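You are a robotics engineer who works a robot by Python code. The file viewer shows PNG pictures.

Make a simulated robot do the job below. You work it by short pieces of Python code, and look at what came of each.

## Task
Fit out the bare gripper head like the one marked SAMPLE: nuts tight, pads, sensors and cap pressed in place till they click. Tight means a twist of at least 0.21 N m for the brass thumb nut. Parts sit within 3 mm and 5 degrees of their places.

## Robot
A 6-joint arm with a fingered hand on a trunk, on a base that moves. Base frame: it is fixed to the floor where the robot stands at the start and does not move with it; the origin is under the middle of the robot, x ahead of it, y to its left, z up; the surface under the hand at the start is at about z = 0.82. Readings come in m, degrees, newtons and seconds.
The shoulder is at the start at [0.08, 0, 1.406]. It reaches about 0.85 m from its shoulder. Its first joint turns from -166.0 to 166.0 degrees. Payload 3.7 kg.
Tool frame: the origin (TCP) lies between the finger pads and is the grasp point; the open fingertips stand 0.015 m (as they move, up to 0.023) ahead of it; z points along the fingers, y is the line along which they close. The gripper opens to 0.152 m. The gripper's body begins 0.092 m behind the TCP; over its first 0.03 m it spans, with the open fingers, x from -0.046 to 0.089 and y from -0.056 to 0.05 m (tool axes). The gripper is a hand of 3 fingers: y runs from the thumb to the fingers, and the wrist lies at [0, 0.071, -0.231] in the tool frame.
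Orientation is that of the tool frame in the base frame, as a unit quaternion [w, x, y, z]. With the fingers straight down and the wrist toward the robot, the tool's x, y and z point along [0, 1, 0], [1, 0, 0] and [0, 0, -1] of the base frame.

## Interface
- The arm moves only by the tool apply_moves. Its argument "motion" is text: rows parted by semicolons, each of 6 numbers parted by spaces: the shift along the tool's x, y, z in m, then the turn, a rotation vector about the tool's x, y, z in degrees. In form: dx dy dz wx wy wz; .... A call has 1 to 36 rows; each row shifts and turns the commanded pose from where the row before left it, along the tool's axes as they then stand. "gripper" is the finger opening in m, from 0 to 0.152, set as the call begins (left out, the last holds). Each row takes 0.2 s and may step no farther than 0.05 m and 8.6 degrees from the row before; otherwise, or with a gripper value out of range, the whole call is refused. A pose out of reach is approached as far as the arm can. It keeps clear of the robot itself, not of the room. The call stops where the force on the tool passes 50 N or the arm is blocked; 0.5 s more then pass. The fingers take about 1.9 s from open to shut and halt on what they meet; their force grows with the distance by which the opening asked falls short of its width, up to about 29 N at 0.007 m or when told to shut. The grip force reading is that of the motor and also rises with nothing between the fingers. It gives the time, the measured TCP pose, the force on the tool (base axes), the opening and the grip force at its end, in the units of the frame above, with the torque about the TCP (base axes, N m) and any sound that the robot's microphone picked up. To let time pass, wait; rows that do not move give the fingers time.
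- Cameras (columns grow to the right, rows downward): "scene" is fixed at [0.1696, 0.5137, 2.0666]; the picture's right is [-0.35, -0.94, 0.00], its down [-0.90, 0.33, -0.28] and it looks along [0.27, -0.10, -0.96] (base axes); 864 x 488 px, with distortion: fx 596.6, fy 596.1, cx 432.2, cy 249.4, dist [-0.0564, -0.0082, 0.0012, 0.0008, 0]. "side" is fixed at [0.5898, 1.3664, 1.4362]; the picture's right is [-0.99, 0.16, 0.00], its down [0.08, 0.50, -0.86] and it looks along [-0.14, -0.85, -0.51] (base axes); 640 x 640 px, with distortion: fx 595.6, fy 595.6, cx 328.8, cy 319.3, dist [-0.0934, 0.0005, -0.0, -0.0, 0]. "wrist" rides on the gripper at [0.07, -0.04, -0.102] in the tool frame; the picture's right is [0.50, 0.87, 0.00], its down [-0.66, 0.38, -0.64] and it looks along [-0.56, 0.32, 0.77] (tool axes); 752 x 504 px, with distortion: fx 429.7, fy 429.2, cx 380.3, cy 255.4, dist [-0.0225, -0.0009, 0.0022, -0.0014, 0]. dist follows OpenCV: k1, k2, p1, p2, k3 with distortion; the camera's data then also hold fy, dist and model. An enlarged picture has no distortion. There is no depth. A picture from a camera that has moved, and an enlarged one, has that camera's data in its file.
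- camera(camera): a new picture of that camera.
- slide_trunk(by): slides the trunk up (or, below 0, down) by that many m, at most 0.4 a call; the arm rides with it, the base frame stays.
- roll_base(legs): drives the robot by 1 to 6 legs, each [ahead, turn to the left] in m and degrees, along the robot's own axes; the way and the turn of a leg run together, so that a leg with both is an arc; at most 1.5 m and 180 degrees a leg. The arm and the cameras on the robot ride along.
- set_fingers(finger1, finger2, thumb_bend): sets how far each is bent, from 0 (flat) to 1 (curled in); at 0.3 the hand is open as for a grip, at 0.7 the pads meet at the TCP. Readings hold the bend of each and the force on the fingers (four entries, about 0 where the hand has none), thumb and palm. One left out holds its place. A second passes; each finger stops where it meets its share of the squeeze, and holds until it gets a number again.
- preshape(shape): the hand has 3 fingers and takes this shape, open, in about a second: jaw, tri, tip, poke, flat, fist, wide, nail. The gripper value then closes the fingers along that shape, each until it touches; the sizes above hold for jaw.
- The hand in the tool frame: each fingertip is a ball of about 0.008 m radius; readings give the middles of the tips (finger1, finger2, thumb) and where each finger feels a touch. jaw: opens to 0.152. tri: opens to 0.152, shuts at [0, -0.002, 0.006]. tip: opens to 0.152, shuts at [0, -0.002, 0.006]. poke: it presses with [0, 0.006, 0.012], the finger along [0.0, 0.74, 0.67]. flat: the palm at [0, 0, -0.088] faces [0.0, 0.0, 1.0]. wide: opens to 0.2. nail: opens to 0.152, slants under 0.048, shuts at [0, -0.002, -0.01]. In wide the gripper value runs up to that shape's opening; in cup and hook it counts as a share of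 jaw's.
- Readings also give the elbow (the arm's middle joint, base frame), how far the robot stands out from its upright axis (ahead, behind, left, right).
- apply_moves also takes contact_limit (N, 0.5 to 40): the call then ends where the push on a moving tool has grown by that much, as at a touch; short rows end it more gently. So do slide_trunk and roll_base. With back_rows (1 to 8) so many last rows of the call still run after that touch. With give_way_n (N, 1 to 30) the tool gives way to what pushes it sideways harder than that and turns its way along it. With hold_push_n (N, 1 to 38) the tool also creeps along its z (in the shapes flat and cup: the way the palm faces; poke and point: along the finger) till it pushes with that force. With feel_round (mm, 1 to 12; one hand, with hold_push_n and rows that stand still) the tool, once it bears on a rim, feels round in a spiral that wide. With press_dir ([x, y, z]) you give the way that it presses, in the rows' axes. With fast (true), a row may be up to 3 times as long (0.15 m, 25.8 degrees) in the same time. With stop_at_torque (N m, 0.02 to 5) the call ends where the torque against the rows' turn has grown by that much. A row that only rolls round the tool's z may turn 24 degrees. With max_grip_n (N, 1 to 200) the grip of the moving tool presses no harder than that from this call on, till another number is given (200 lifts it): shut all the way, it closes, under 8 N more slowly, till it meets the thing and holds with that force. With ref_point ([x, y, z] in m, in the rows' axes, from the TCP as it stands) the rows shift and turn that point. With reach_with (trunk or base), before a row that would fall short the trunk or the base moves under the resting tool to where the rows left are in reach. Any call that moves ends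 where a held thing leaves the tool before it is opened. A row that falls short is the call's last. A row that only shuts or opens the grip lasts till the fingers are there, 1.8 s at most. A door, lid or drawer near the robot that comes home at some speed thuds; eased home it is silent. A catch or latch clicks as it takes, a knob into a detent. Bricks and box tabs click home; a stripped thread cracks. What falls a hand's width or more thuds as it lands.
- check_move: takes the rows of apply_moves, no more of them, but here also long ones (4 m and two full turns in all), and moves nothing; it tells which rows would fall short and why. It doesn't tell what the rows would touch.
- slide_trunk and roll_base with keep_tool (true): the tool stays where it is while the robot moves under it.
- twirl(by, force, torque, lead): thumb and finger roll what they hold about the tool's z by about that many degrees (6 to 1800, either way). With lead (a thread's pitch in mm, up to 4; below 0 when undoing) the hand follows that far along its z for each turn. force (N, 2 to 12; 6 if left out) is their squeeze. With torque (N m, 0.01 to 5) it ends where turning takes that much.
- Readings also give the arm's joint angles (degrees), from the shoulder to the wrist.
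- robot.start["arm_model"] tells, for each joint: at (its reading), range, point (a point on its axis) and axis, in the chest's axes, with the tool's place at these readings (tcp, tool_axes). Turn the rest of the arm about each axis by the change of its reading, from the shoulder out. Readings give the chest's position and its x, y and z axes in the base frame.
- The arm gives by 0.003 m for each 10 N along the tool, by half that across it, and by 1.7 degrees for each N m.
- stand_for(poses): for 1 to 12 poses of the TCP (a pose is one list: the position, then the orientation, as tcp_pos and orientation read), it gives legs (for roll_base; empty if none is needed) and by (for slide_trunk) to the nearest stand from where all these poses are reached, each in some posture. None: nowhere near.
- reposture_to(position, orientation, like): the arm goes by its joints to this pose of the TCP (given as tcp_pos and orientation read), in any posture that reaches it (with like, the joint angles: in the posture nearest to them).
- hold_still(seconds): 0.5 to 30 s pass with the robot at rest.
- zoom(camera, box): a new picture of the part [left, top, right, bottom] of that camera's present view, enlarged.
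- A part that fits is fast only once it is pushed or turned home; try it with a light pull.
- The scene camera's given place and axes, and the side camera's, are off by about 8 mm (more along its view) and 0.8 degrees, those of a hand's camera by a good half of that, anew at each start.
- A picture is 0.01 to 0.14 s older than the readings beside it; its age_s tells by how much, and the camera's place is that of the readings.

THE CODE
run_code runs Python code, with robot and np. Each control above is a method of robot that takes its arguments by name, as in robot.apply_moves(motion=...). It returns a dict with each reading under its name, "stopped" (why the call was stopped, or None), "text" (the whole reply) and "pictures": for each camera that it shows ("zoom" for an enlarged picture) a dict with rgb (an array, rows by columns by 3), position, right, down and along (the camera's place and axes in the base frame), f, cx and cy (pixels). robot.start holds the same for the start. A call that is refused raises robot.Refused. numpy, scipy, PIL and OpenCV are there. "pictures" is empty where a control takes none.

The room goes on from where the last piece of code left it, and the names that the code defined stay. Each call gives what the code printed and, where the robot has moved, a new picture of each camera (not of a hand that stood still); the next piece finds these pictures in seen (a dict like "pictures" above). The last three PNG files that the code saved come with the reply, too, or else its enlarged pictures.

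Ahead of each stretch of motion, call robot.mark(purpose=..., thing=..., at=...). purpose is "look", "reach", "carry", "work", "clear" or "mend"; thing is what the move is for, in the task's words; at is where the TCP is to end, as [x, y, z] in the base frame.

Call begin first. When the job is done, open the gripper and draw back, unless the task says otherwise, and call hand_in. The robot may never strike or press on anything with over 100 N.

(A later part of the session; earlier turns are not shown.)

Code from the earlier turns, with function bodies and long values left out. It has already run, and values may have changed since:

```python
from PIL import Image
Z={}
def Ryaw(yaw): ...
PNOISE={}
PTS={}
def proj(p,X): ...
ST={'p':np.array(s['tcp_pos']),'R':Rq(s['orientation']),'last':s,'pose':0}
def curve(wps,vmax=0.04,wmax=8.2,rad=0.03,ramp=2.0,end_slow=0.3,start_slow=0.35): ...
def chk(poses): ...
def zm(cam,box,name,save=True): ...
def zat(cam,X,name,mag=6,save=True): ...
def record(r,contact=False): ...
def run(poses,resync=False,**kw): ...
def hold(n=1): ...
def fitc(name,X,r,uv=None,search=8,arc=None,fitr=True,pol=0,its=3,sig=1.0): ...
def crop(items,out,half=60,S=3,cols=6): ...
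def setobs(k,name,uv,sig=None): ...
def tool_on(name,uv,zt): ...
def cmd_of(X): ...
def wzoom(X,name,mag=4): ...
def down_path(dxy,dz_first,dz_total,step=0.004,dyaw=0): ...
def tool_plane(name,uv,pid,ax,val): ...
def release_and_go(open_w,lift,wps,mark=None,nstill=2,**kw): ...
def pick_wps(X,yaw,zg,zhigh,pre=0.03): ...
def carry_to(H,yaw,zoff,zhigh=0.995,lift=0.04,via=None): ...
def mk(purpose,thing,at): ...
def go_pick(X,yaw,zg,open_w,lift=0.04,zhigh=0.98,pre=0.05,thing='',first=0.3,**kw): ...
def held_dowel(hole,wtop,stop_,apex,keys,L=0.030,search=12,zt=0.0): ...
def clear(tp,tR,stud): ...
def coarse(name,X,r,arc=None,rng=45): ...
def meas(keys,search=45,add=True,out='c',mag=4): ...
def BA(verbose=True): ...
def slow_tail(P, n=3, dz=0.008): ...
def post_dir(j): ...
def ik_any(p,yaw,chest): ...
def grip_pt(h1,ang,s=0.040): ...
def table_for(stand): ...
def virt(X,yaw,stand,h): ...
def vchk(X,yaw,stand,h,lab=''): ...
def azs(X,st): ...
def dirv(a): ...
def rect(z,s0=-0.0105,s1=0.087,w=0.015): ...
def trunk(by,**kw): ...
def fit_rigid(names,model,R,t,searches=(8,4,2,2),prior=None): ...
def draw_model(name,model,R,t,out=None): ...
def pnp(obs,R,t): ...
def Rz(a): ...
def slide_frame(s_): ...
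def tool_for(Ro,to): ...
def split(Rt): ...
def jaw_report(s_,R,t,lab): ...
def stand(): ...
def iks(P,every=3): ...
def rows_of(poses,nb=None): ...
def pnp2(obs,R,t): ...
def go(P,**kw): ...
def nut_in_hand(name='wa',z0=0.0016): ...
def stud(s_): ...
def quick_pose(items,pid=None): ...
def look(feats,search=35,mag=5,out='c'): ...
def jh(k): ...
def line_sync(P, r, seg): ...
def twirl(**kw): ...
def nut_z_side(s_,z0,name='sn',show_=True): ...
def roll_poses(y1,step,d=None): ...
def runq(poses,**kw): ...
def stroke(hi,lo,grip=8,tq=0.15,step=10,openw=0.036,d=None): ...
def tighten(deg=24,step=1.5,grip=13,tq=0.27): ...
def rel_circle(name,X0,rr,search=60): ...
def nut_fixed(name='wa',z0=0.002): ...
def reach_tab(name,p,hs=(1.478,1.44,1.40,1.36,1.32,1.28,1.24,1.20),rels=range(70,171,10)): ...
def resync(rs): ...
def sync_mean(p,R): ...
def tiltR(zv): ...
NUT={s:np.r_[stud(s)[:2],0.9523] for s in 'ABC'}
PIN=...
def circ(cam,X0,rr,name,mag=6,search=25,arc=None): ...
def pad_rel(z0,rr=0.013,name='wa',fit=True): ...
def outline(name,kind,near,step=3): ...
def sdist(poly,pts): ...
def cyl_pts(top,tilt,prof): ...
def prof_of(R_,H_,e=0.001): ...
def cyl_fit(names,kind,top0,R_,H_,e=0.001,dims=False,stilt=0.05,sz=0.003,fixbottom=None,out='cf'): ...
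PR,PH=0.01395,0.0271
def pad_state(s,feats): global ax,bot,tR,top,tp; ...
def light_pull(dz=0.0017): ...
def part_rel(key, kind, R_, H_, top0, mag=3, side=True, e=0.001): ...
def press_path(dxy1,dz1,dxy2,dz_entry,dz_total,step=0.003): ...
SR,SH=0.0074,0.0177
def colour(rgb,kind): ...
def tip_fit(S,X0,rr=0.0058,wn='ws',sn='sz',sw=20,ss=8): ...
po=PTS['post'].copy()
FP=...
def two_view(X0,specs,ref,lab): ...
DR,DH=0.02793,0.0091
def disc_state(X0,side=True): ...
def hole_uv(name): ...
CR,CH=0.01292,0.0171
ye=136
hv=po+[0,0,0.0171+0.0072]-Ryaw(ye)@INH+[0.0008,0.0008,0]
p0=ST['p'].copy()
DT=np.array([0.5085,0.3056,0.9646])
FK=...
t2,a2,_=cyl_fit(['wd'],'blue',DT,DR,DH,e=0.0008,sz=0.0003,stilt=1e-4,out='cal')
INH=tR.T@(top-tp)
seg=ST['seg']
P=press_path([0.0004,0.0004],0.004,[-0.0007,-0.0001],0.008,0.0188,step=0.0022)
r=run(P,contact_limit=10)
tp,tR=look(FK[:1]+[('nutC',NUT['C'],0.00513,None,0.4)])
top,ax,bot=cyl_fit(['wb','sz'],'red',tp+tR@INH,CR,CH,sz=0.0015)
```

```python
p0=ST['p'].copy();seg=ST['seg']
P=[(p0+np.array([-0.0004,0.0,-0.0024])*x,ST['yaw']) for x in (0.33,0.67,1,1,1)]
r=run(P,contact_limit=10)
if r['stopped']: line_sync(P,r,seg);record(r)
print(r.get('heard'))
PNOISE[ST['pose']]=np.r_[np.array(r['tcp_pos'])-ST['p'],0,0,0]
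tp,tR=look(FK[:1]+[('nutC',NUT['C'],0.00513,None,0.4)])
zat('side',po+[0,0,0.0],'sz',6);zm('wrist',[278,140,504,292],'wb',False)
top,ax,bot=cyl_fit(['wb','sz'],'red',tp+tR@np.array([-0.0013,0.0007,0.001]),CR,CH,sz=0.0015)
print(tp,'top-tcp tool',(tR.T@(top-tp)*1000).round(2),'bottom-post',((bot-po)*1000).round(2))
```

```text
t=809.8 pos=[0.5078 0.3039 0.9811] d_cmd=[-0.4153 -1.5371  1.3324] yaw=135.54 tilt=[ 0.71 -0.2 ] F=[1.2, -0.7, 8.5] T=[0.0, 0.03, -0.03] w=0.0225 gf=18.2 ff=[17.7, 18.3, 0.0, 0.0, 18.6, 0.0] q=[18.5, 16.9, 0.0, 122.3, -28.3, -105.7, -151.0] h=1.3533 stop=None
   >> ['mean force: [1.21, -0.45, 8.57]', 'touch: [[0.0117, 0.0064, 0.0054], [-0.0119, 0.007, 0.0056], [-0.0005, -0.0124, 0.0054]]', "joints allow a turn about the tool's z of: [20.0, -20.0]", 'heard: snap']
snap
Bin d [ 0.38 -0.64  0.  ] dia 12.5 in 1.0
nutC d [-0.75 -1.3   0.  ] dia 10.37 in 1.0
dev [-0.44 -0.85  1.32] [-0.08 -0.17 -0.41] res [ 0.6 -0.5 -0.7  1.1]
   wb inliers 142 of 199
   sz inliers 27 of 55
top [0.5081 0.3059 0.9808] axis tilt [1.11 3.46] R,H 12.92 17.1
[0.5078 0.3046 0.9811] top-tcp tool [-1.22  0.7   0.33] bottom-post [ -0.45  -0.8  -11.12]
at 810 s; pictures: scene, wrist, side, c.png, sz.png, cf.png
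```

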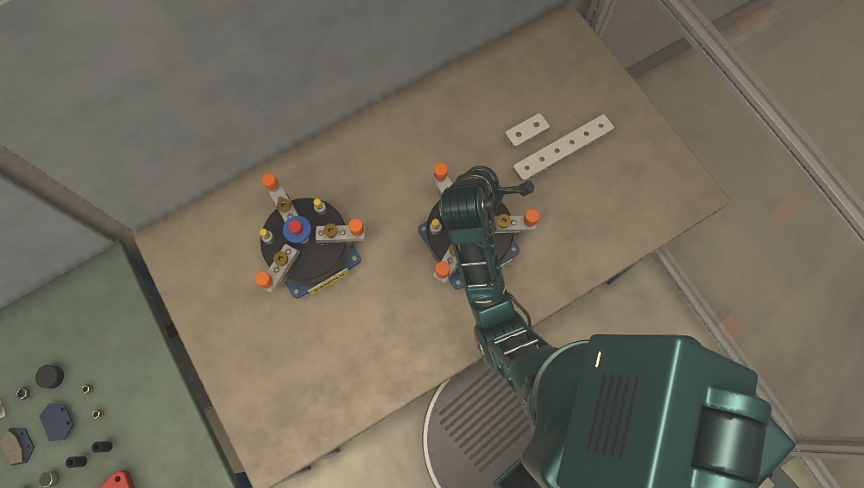

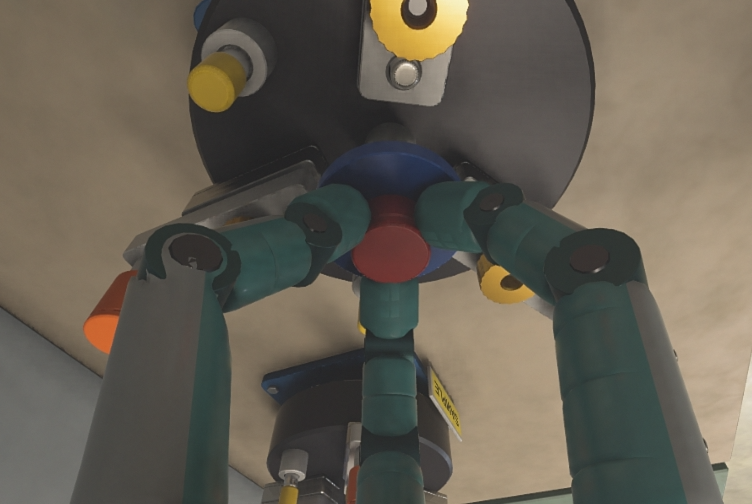

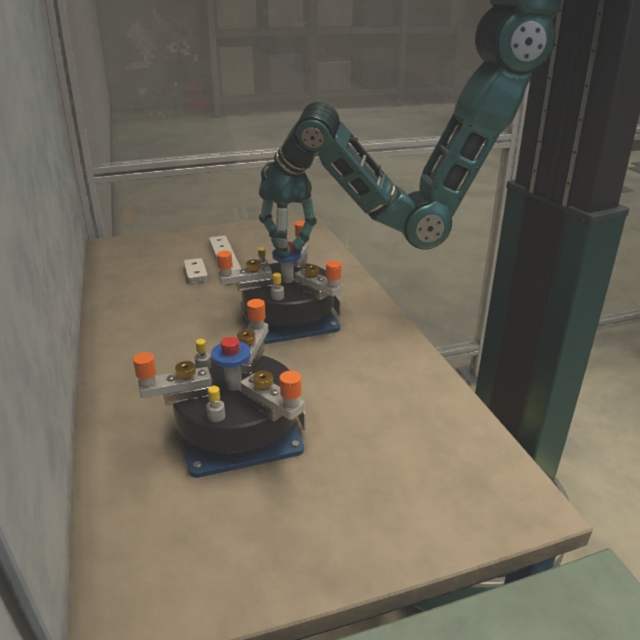

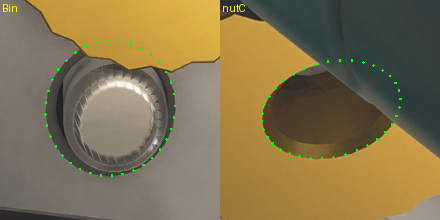

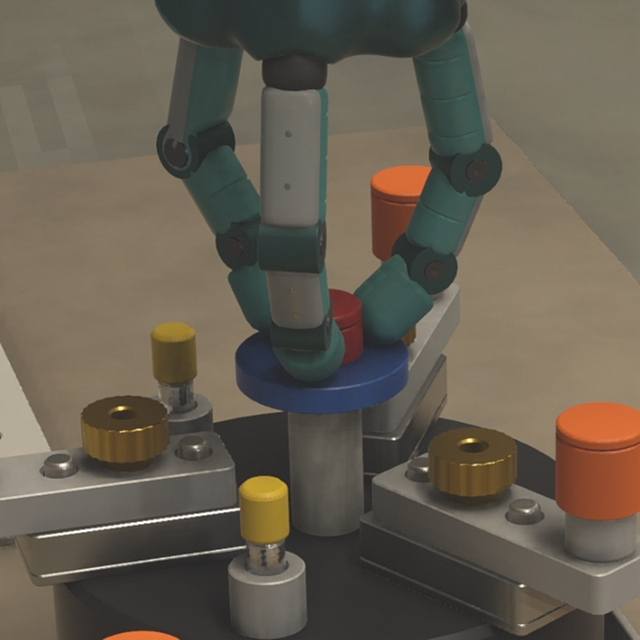

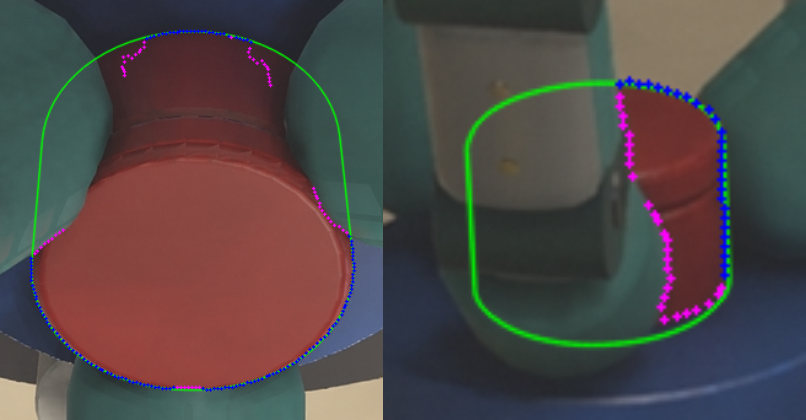

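```python
p0=ST['p'].copy()
P=[(p0+[0,0,z],ST['yaw']) for z in (0.002,0.004,0.0055,0.0055,0.0055,0.0055)]
r=run(P);print(r['mean force'])
zat('side',po+[0,0,0.0],'sz',6)
```

```text
t=811.1 pos=[0.5078 0.3052 0.9841] d_cmd=[-0.4153 -0.2371 -1.1676] yaw=135.64 tilt=[ 0.34 -0.23] F=[2.9, -0.4, 0.8] T=[-0.03, -0.05, 0.0] w=0.0222 gf=18.3 ff=[15.9, 17.6, 0.0, 0.1, 17.5, 0.1] q=[18.5, 17.2, 0.0, 122.5, -28.5, -106.4, -151.4] h=1.3516 stop=None
   >> ['mean force: [2.32, -0.01, 0.1]', 'touch: [[0.0113, 0.0064, 0.0059], [-0.012, 0.0071, 0.0066], [0.0001, -0.0121, 0.0059]]', "joints allow a turn about the tool's z of: [20.0, -20.0]"]
[2.32, -0.01, 0.1]
at 811 s; pictures: scene, wrist, side, sz.png
```

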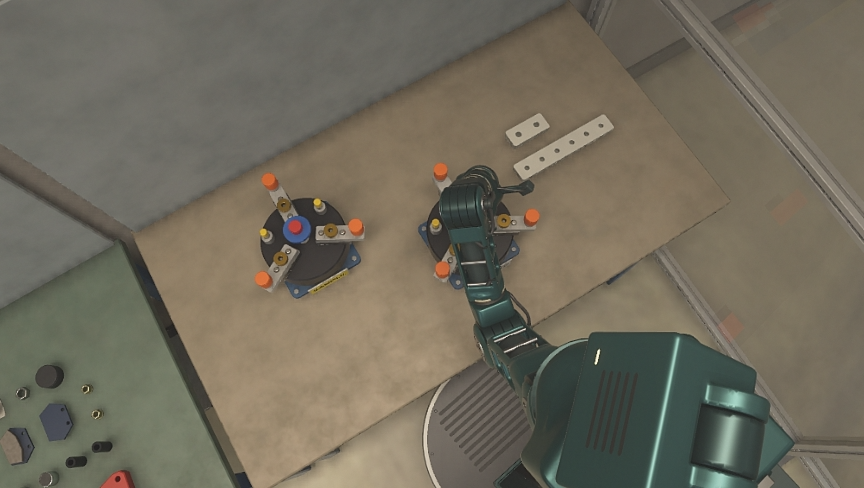

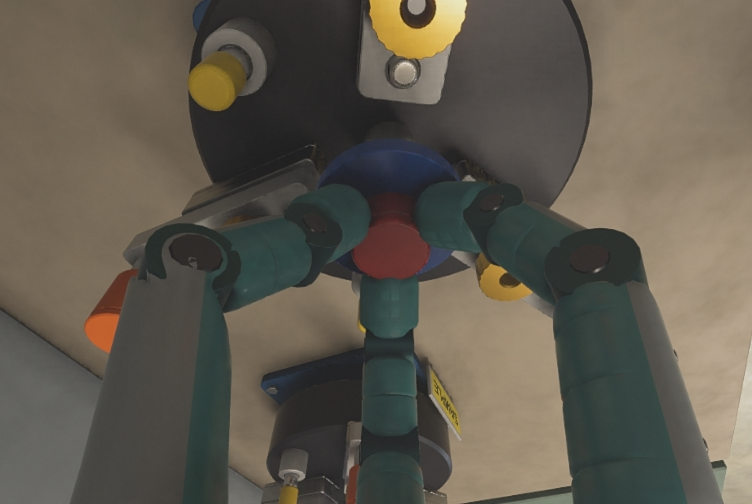

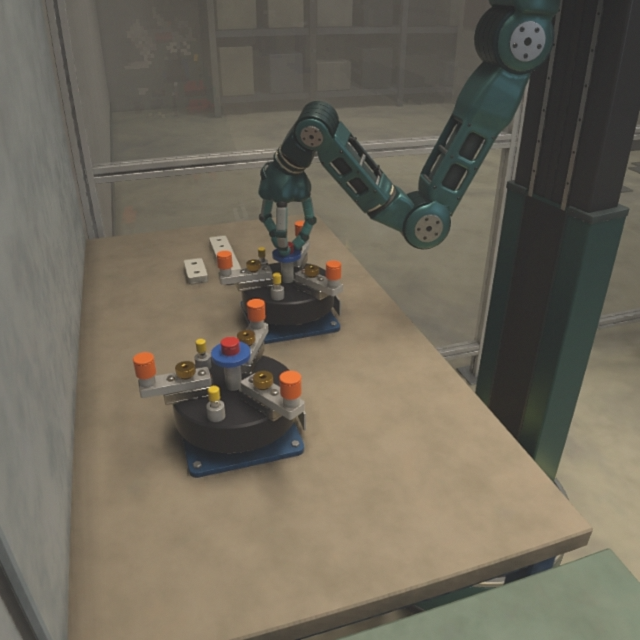

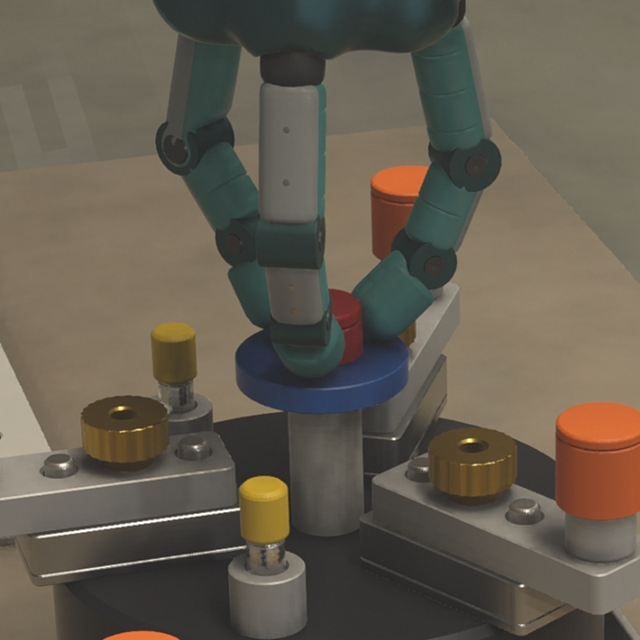

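```python
p0=ST['p'].copy()
P=[(p0+[0.0004*z/0.002,0,z],ST['yaw']) for z in (0.001,0.002,0.002,0.002,0.002)]
r=run(P);print(r['mean force'])
zat('side',po+[0,0,0.0],'sz',6)
p0=ST['p'].copy()
P=hold(3)+curve([(np.r_[p0[:2],1.018],138,0.012),(np.r_[0.56,0.13,1.06],128)],vmax=0.032)
print(len(P));chk(P);iks(P,1)
```

```text
t=812.2 pos=[0.5078 0.3052 0.9845] d_cmd=[-0.8153 -0.2371 -2.7676] yaw=135.54 tilt=[ 0.26 -0.02] F=[3.8, -1.5, -3.3] T=[-0.05, -0.06, -0.03] w=0.0221 gf=18.3 ff=[15.0, 17.0, 0.0, 0.0, 16.8, 0.0] q=[18.5, 17.3, 0.0, 122.5, -28.5, -106.6, -151.5] h=1.3516 stop=None
   >> ['mean force: [2.95, -1.23, -3.62]', 'touch: [[0.0106, 0.0055, 0.0063], [-0.0114, 0.0077, 0.0055], [0.0, -0.0119, 0.0061]]', "joints allow a turn about the tool's z of: [20.0, -20.0]"]
[2.95, -1.23, -3.62]
12
12 rows; every row is in reach
fingertips at the last pose, as now bent (base frame): [[0.541, 0.127, 1.054], [0.566, 0.146, 1.054], [0.569, 0.115, 1.054]]
[0.5086 0.3054 0.9873] 136.0 [  18.4   18.1    0.   122.5  -28.2 -107.5 -152.1] 0.0
[0.5086 0.3054 0.9873] 136.0 [  18.4   18.1    0.   122.5  -28.2 -107.5 -152.1] 0.0
[0.5086 0.3054 0.9873] 136.0 [  18.4   18.1    0.   122.5  -28.2 -107.5 -152.1] 0.0
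[0.5086 0.3054 0.9981] 136.7 [  18.5   19.3    0.   123.5  -28.1 -109.3 -153.7] 0.0
[0.5099 0.301  1.0175] 137.6 [  19.5   21.9    0.   124.9  -27.7 -112.3 -156.7] 0.0
[0.5182 0.2727 1.0258] 136.1 [  23.9   24.3    0.   123.   -25.8 -112.  -158.5] 0.0
[0.5266 0.2439 1.0327] 134.5 [  28.2   26.8    0.   120.4  -24.1 -111.2 -159.8] 0.0
[0.5351 0.215  1.0396] 132.8 [  32.1   29.4    0.   117.2  -22.5 -110.2 -160.8] 0.0
[0.5435 0.1862 1.0465] 131.2 [  35.7   32.1    0.   113.4  -21.1 -108.9 -161.5] 0.0
[0.552  0.1574 1.0534] 129.6 [  39.1   35.1    0.   109.1  -19.9 -107.3 -161.9] 0.0
[0.5575 0.1386 1.0579] 128.5 [  41.1   37.1    0.   106.   -19.2 -106.  -162.1] 0.0
[0.56 0.13 1.06] 128.0 [  41.9   38.     0.   104.5  -18.9 -105.4 -162.1] 0.0
at 812 s; pictures: scene, wrist, side, sz.png
```

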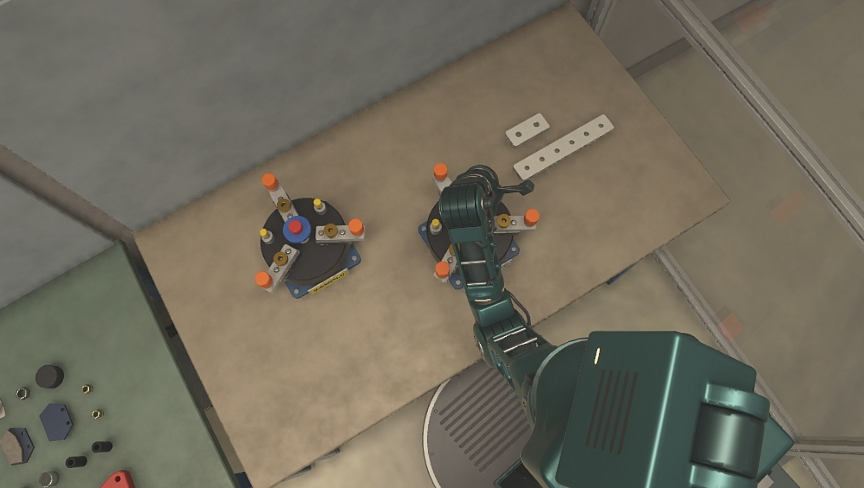

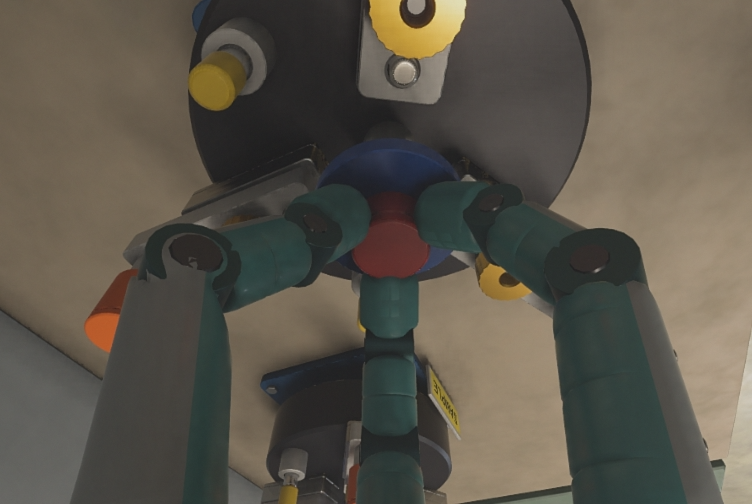

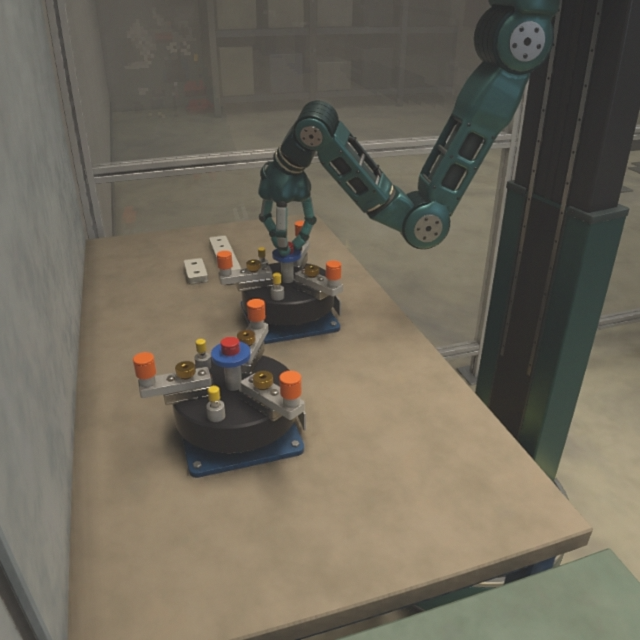

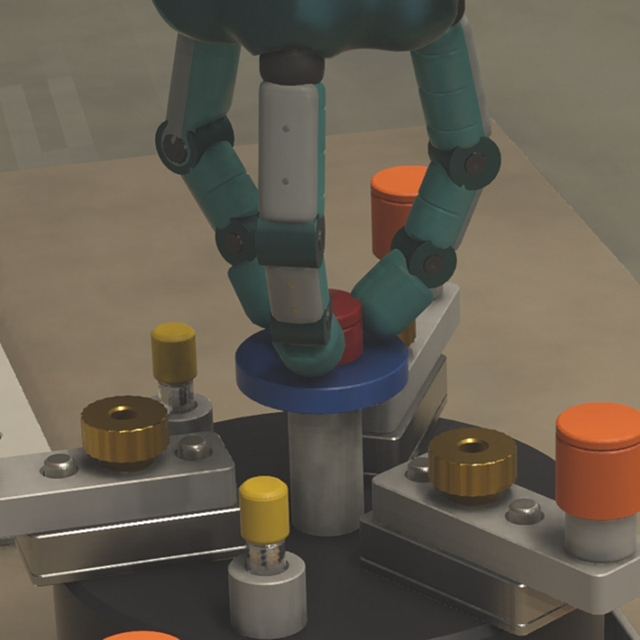

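```python
pe=np.array([0.53,0.04,1.07])
P=hold(3)+curve([(np.r_[p0[:2],1.018],138,0.012),(pe,116)],vmax=0.036)
mk('clear','gripper head',pe)
r=go(P,gripper=0.07)
def fit2(X0,kind,R_,H_,e,out='cal'):
    zat('side',X0,'a1',6,False);zat('scene',X0,'a2',6,False)
    return cyl_fit(['a1','a2'],kind,X0,R_,H_,e=e,stilt=0.05,out=out)
import io,contextlib
sh_=np.r_[0.6178-0.5083,0.6392-0.3057,0]
items=[('padA',np.r_[PIN['A'][:2],0.9784],'orange',PR,PH,0.001),('padB',np.r_[PIN['B'][:2],0.9784],'orange',PR,PH,0.001),('padC',np.r_[PIN['C'][:2],0.9784],'orange',PR,PH,0.001),
('sen1',PTS['S1']+[0,0,0.0287],'yellow',SR,SH,0.002),('sen2',PTS['S2']+[0,0,0.0287],'yellow',SR,SH,0.002),('disc',DT,'blue',DR,DH,0.0008),('cap',np.r_[po[:2],0.9815],'red',CR,CH,0.001)]
for lab,X0,kind,R_,H_,e in items:
    with contextlib.redirect_stdout(io.StringIO()):
        t1,a1,_=fit2(X0,kind,R_,H_,e);t2,a2,_=fit2(X0+sh_,kind,R_,H_,e)
    print(lab,t1.round(4),'lean',np.degrees(a1[:2]).round(1),'| sample, shifted',(t2-sh_).round(4),'lean',np.degrees(a2[:2]).round(1),'| diff mm',((t1-t2+sh_)*1000).round(1))
for s in 'ABC': print('nut',s,nut_z_side(s,0.9524,show_=False))
a=zat('side',np.r_[po[:2],0.94],'f1',4.5,False)['rgb'];b=zat('side',np.r_[po[:2],0.94]+sh_,'f2',3.3,False)['rgb']
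Image.fromarray(np.hstack([a,b])).save('fin_side.png')
a=zat('scene',np.r_[po[:2],0.94],'f1',3.6,False)['rgb'];b=zat('scene',np.r_[po[:2],0.94]+sh_,'f2',3.6,False)['rgb']
Image.fromarray(np.hstack([a[:,140:730],b[:,140:730]])).save('fin_top.png')
```

```text
t=817.0 pos=[0.5273 0.0373 1.0702] d_cmd=[-2.7 -2.7  0.2] yaw=115.77 tilt=[-0.11 -0.03] F=[-0.2, 1.0, -0.5] T=[0.03, -0.01, 0.0] w=0.0699 gf=0.1 ff=[0.1, 0.1, 0.0, 0.0, 0.0, 0.0] q=[53.0, 41.8, 0.0, 98.4, -19.4, -103.5, -160.7] h=1.3523 stop=None
   >> ["joints allow a turn about the tool's z of: [40.0, -10.0]"]
padA [0.6266 0.3257 0.9784] lean [-0.1 -0. ] | sample, shifted [0.6265 0.3261 0.9783] lean [-0.2  0. ] | diff mm [ 0.1 -0.3  0.1]
padB [0.4671 0.1933 0.9786] lean [-0.3  0.3] | sample, shifted [0.4669 0.1931 0.9785] lean [-0.3  0.1] | diff mm [0.2 0.2 0. ]
padC [0.4317 0.3986 0.9784] lean [-0.1 -0.1] | sample, shifted [0.4315 0.3978 0.9784] lean [-0.1  0. ] | diff mm [0.2 0.8 0. ]
sen1 [0.5541 0.2504 0.9517] lean [-0.2  0. ] | sample, shifted [0.5544 0.2504 0.9514] lean [-0.   0.2] | diff mm [-0.2 -0.   0.4]
sen2 [0.533  0.3731 0.9517] lean [ 0.1 -0.3] | sample, shifted [0.5332 0.3731 0.9514] lean [-0.1 -0.2] | diff mm [-0.1 -0.   0.3]
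disc [0.5085 0.3056 0.9646] lean [-0.  -0.2] | sample, shifted [0.5083 0.3057 0.9646] lean [-0. -0.] | diff mm [ 0.2 -0.1  0. ]
cap [0.5081 0.3055 0.9817] lean [-0.3 -0. ] | sample, shifted [0.5083 0.3057 0.9816] lean [-0.3 -0.1] | diff mm [-0.2 -0.2  0.1]
nut A 0.9525
nut B 0.95215
nut C 0.9524
at 817 s; pictures: scene, wrist, side, cal.png, fin_side.png, fin_top.png
```

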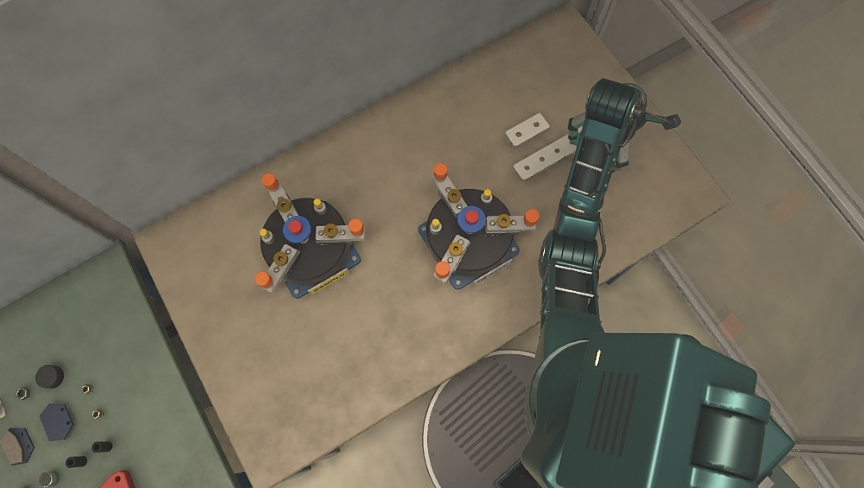

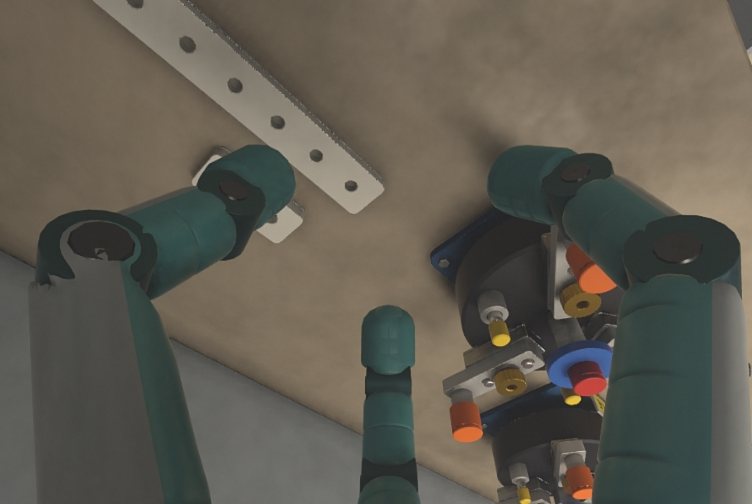

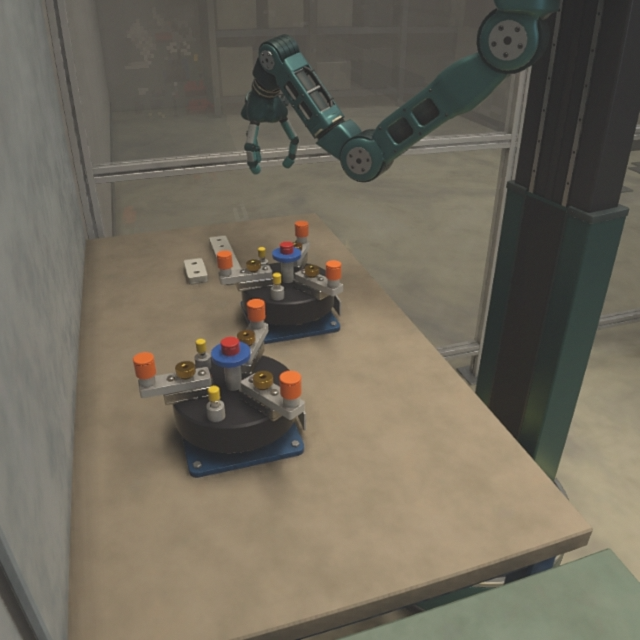

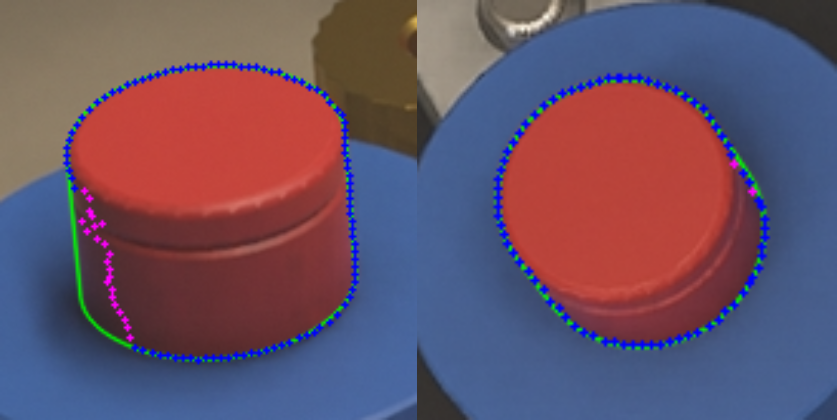

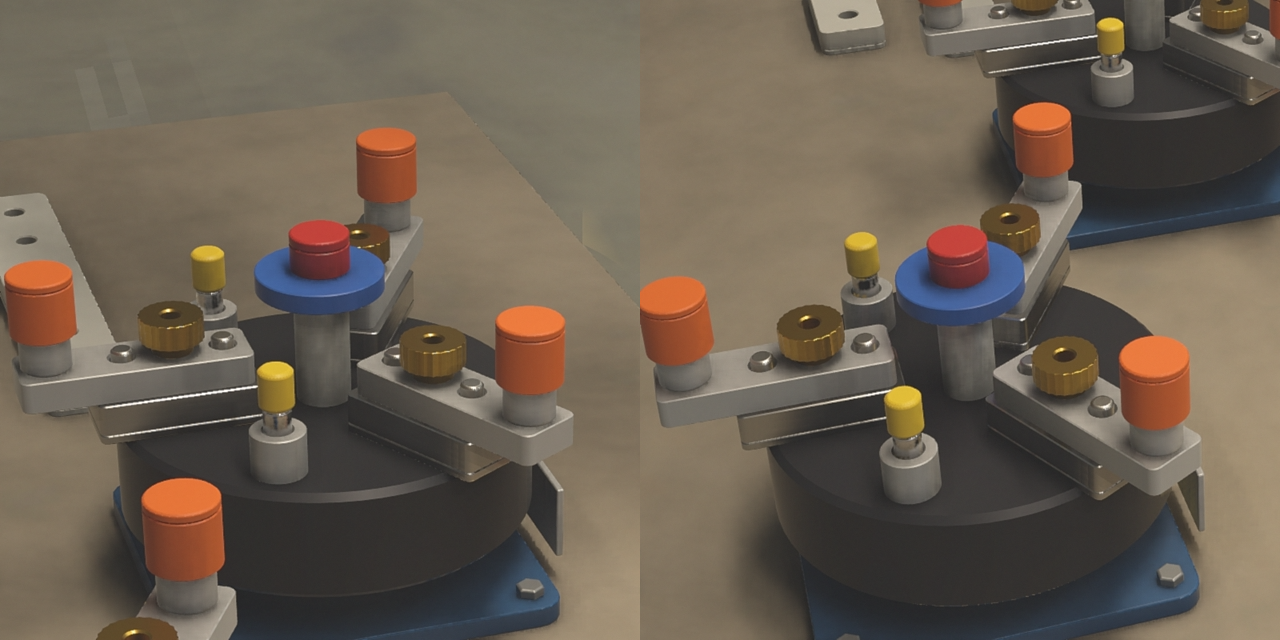

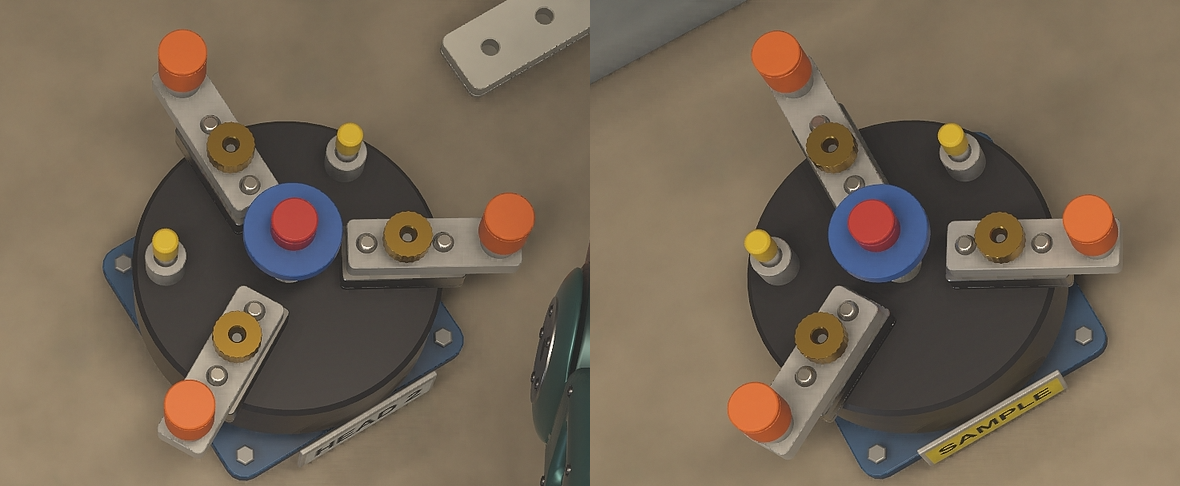

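Request:
hand_in()

```text
Handed in.
```

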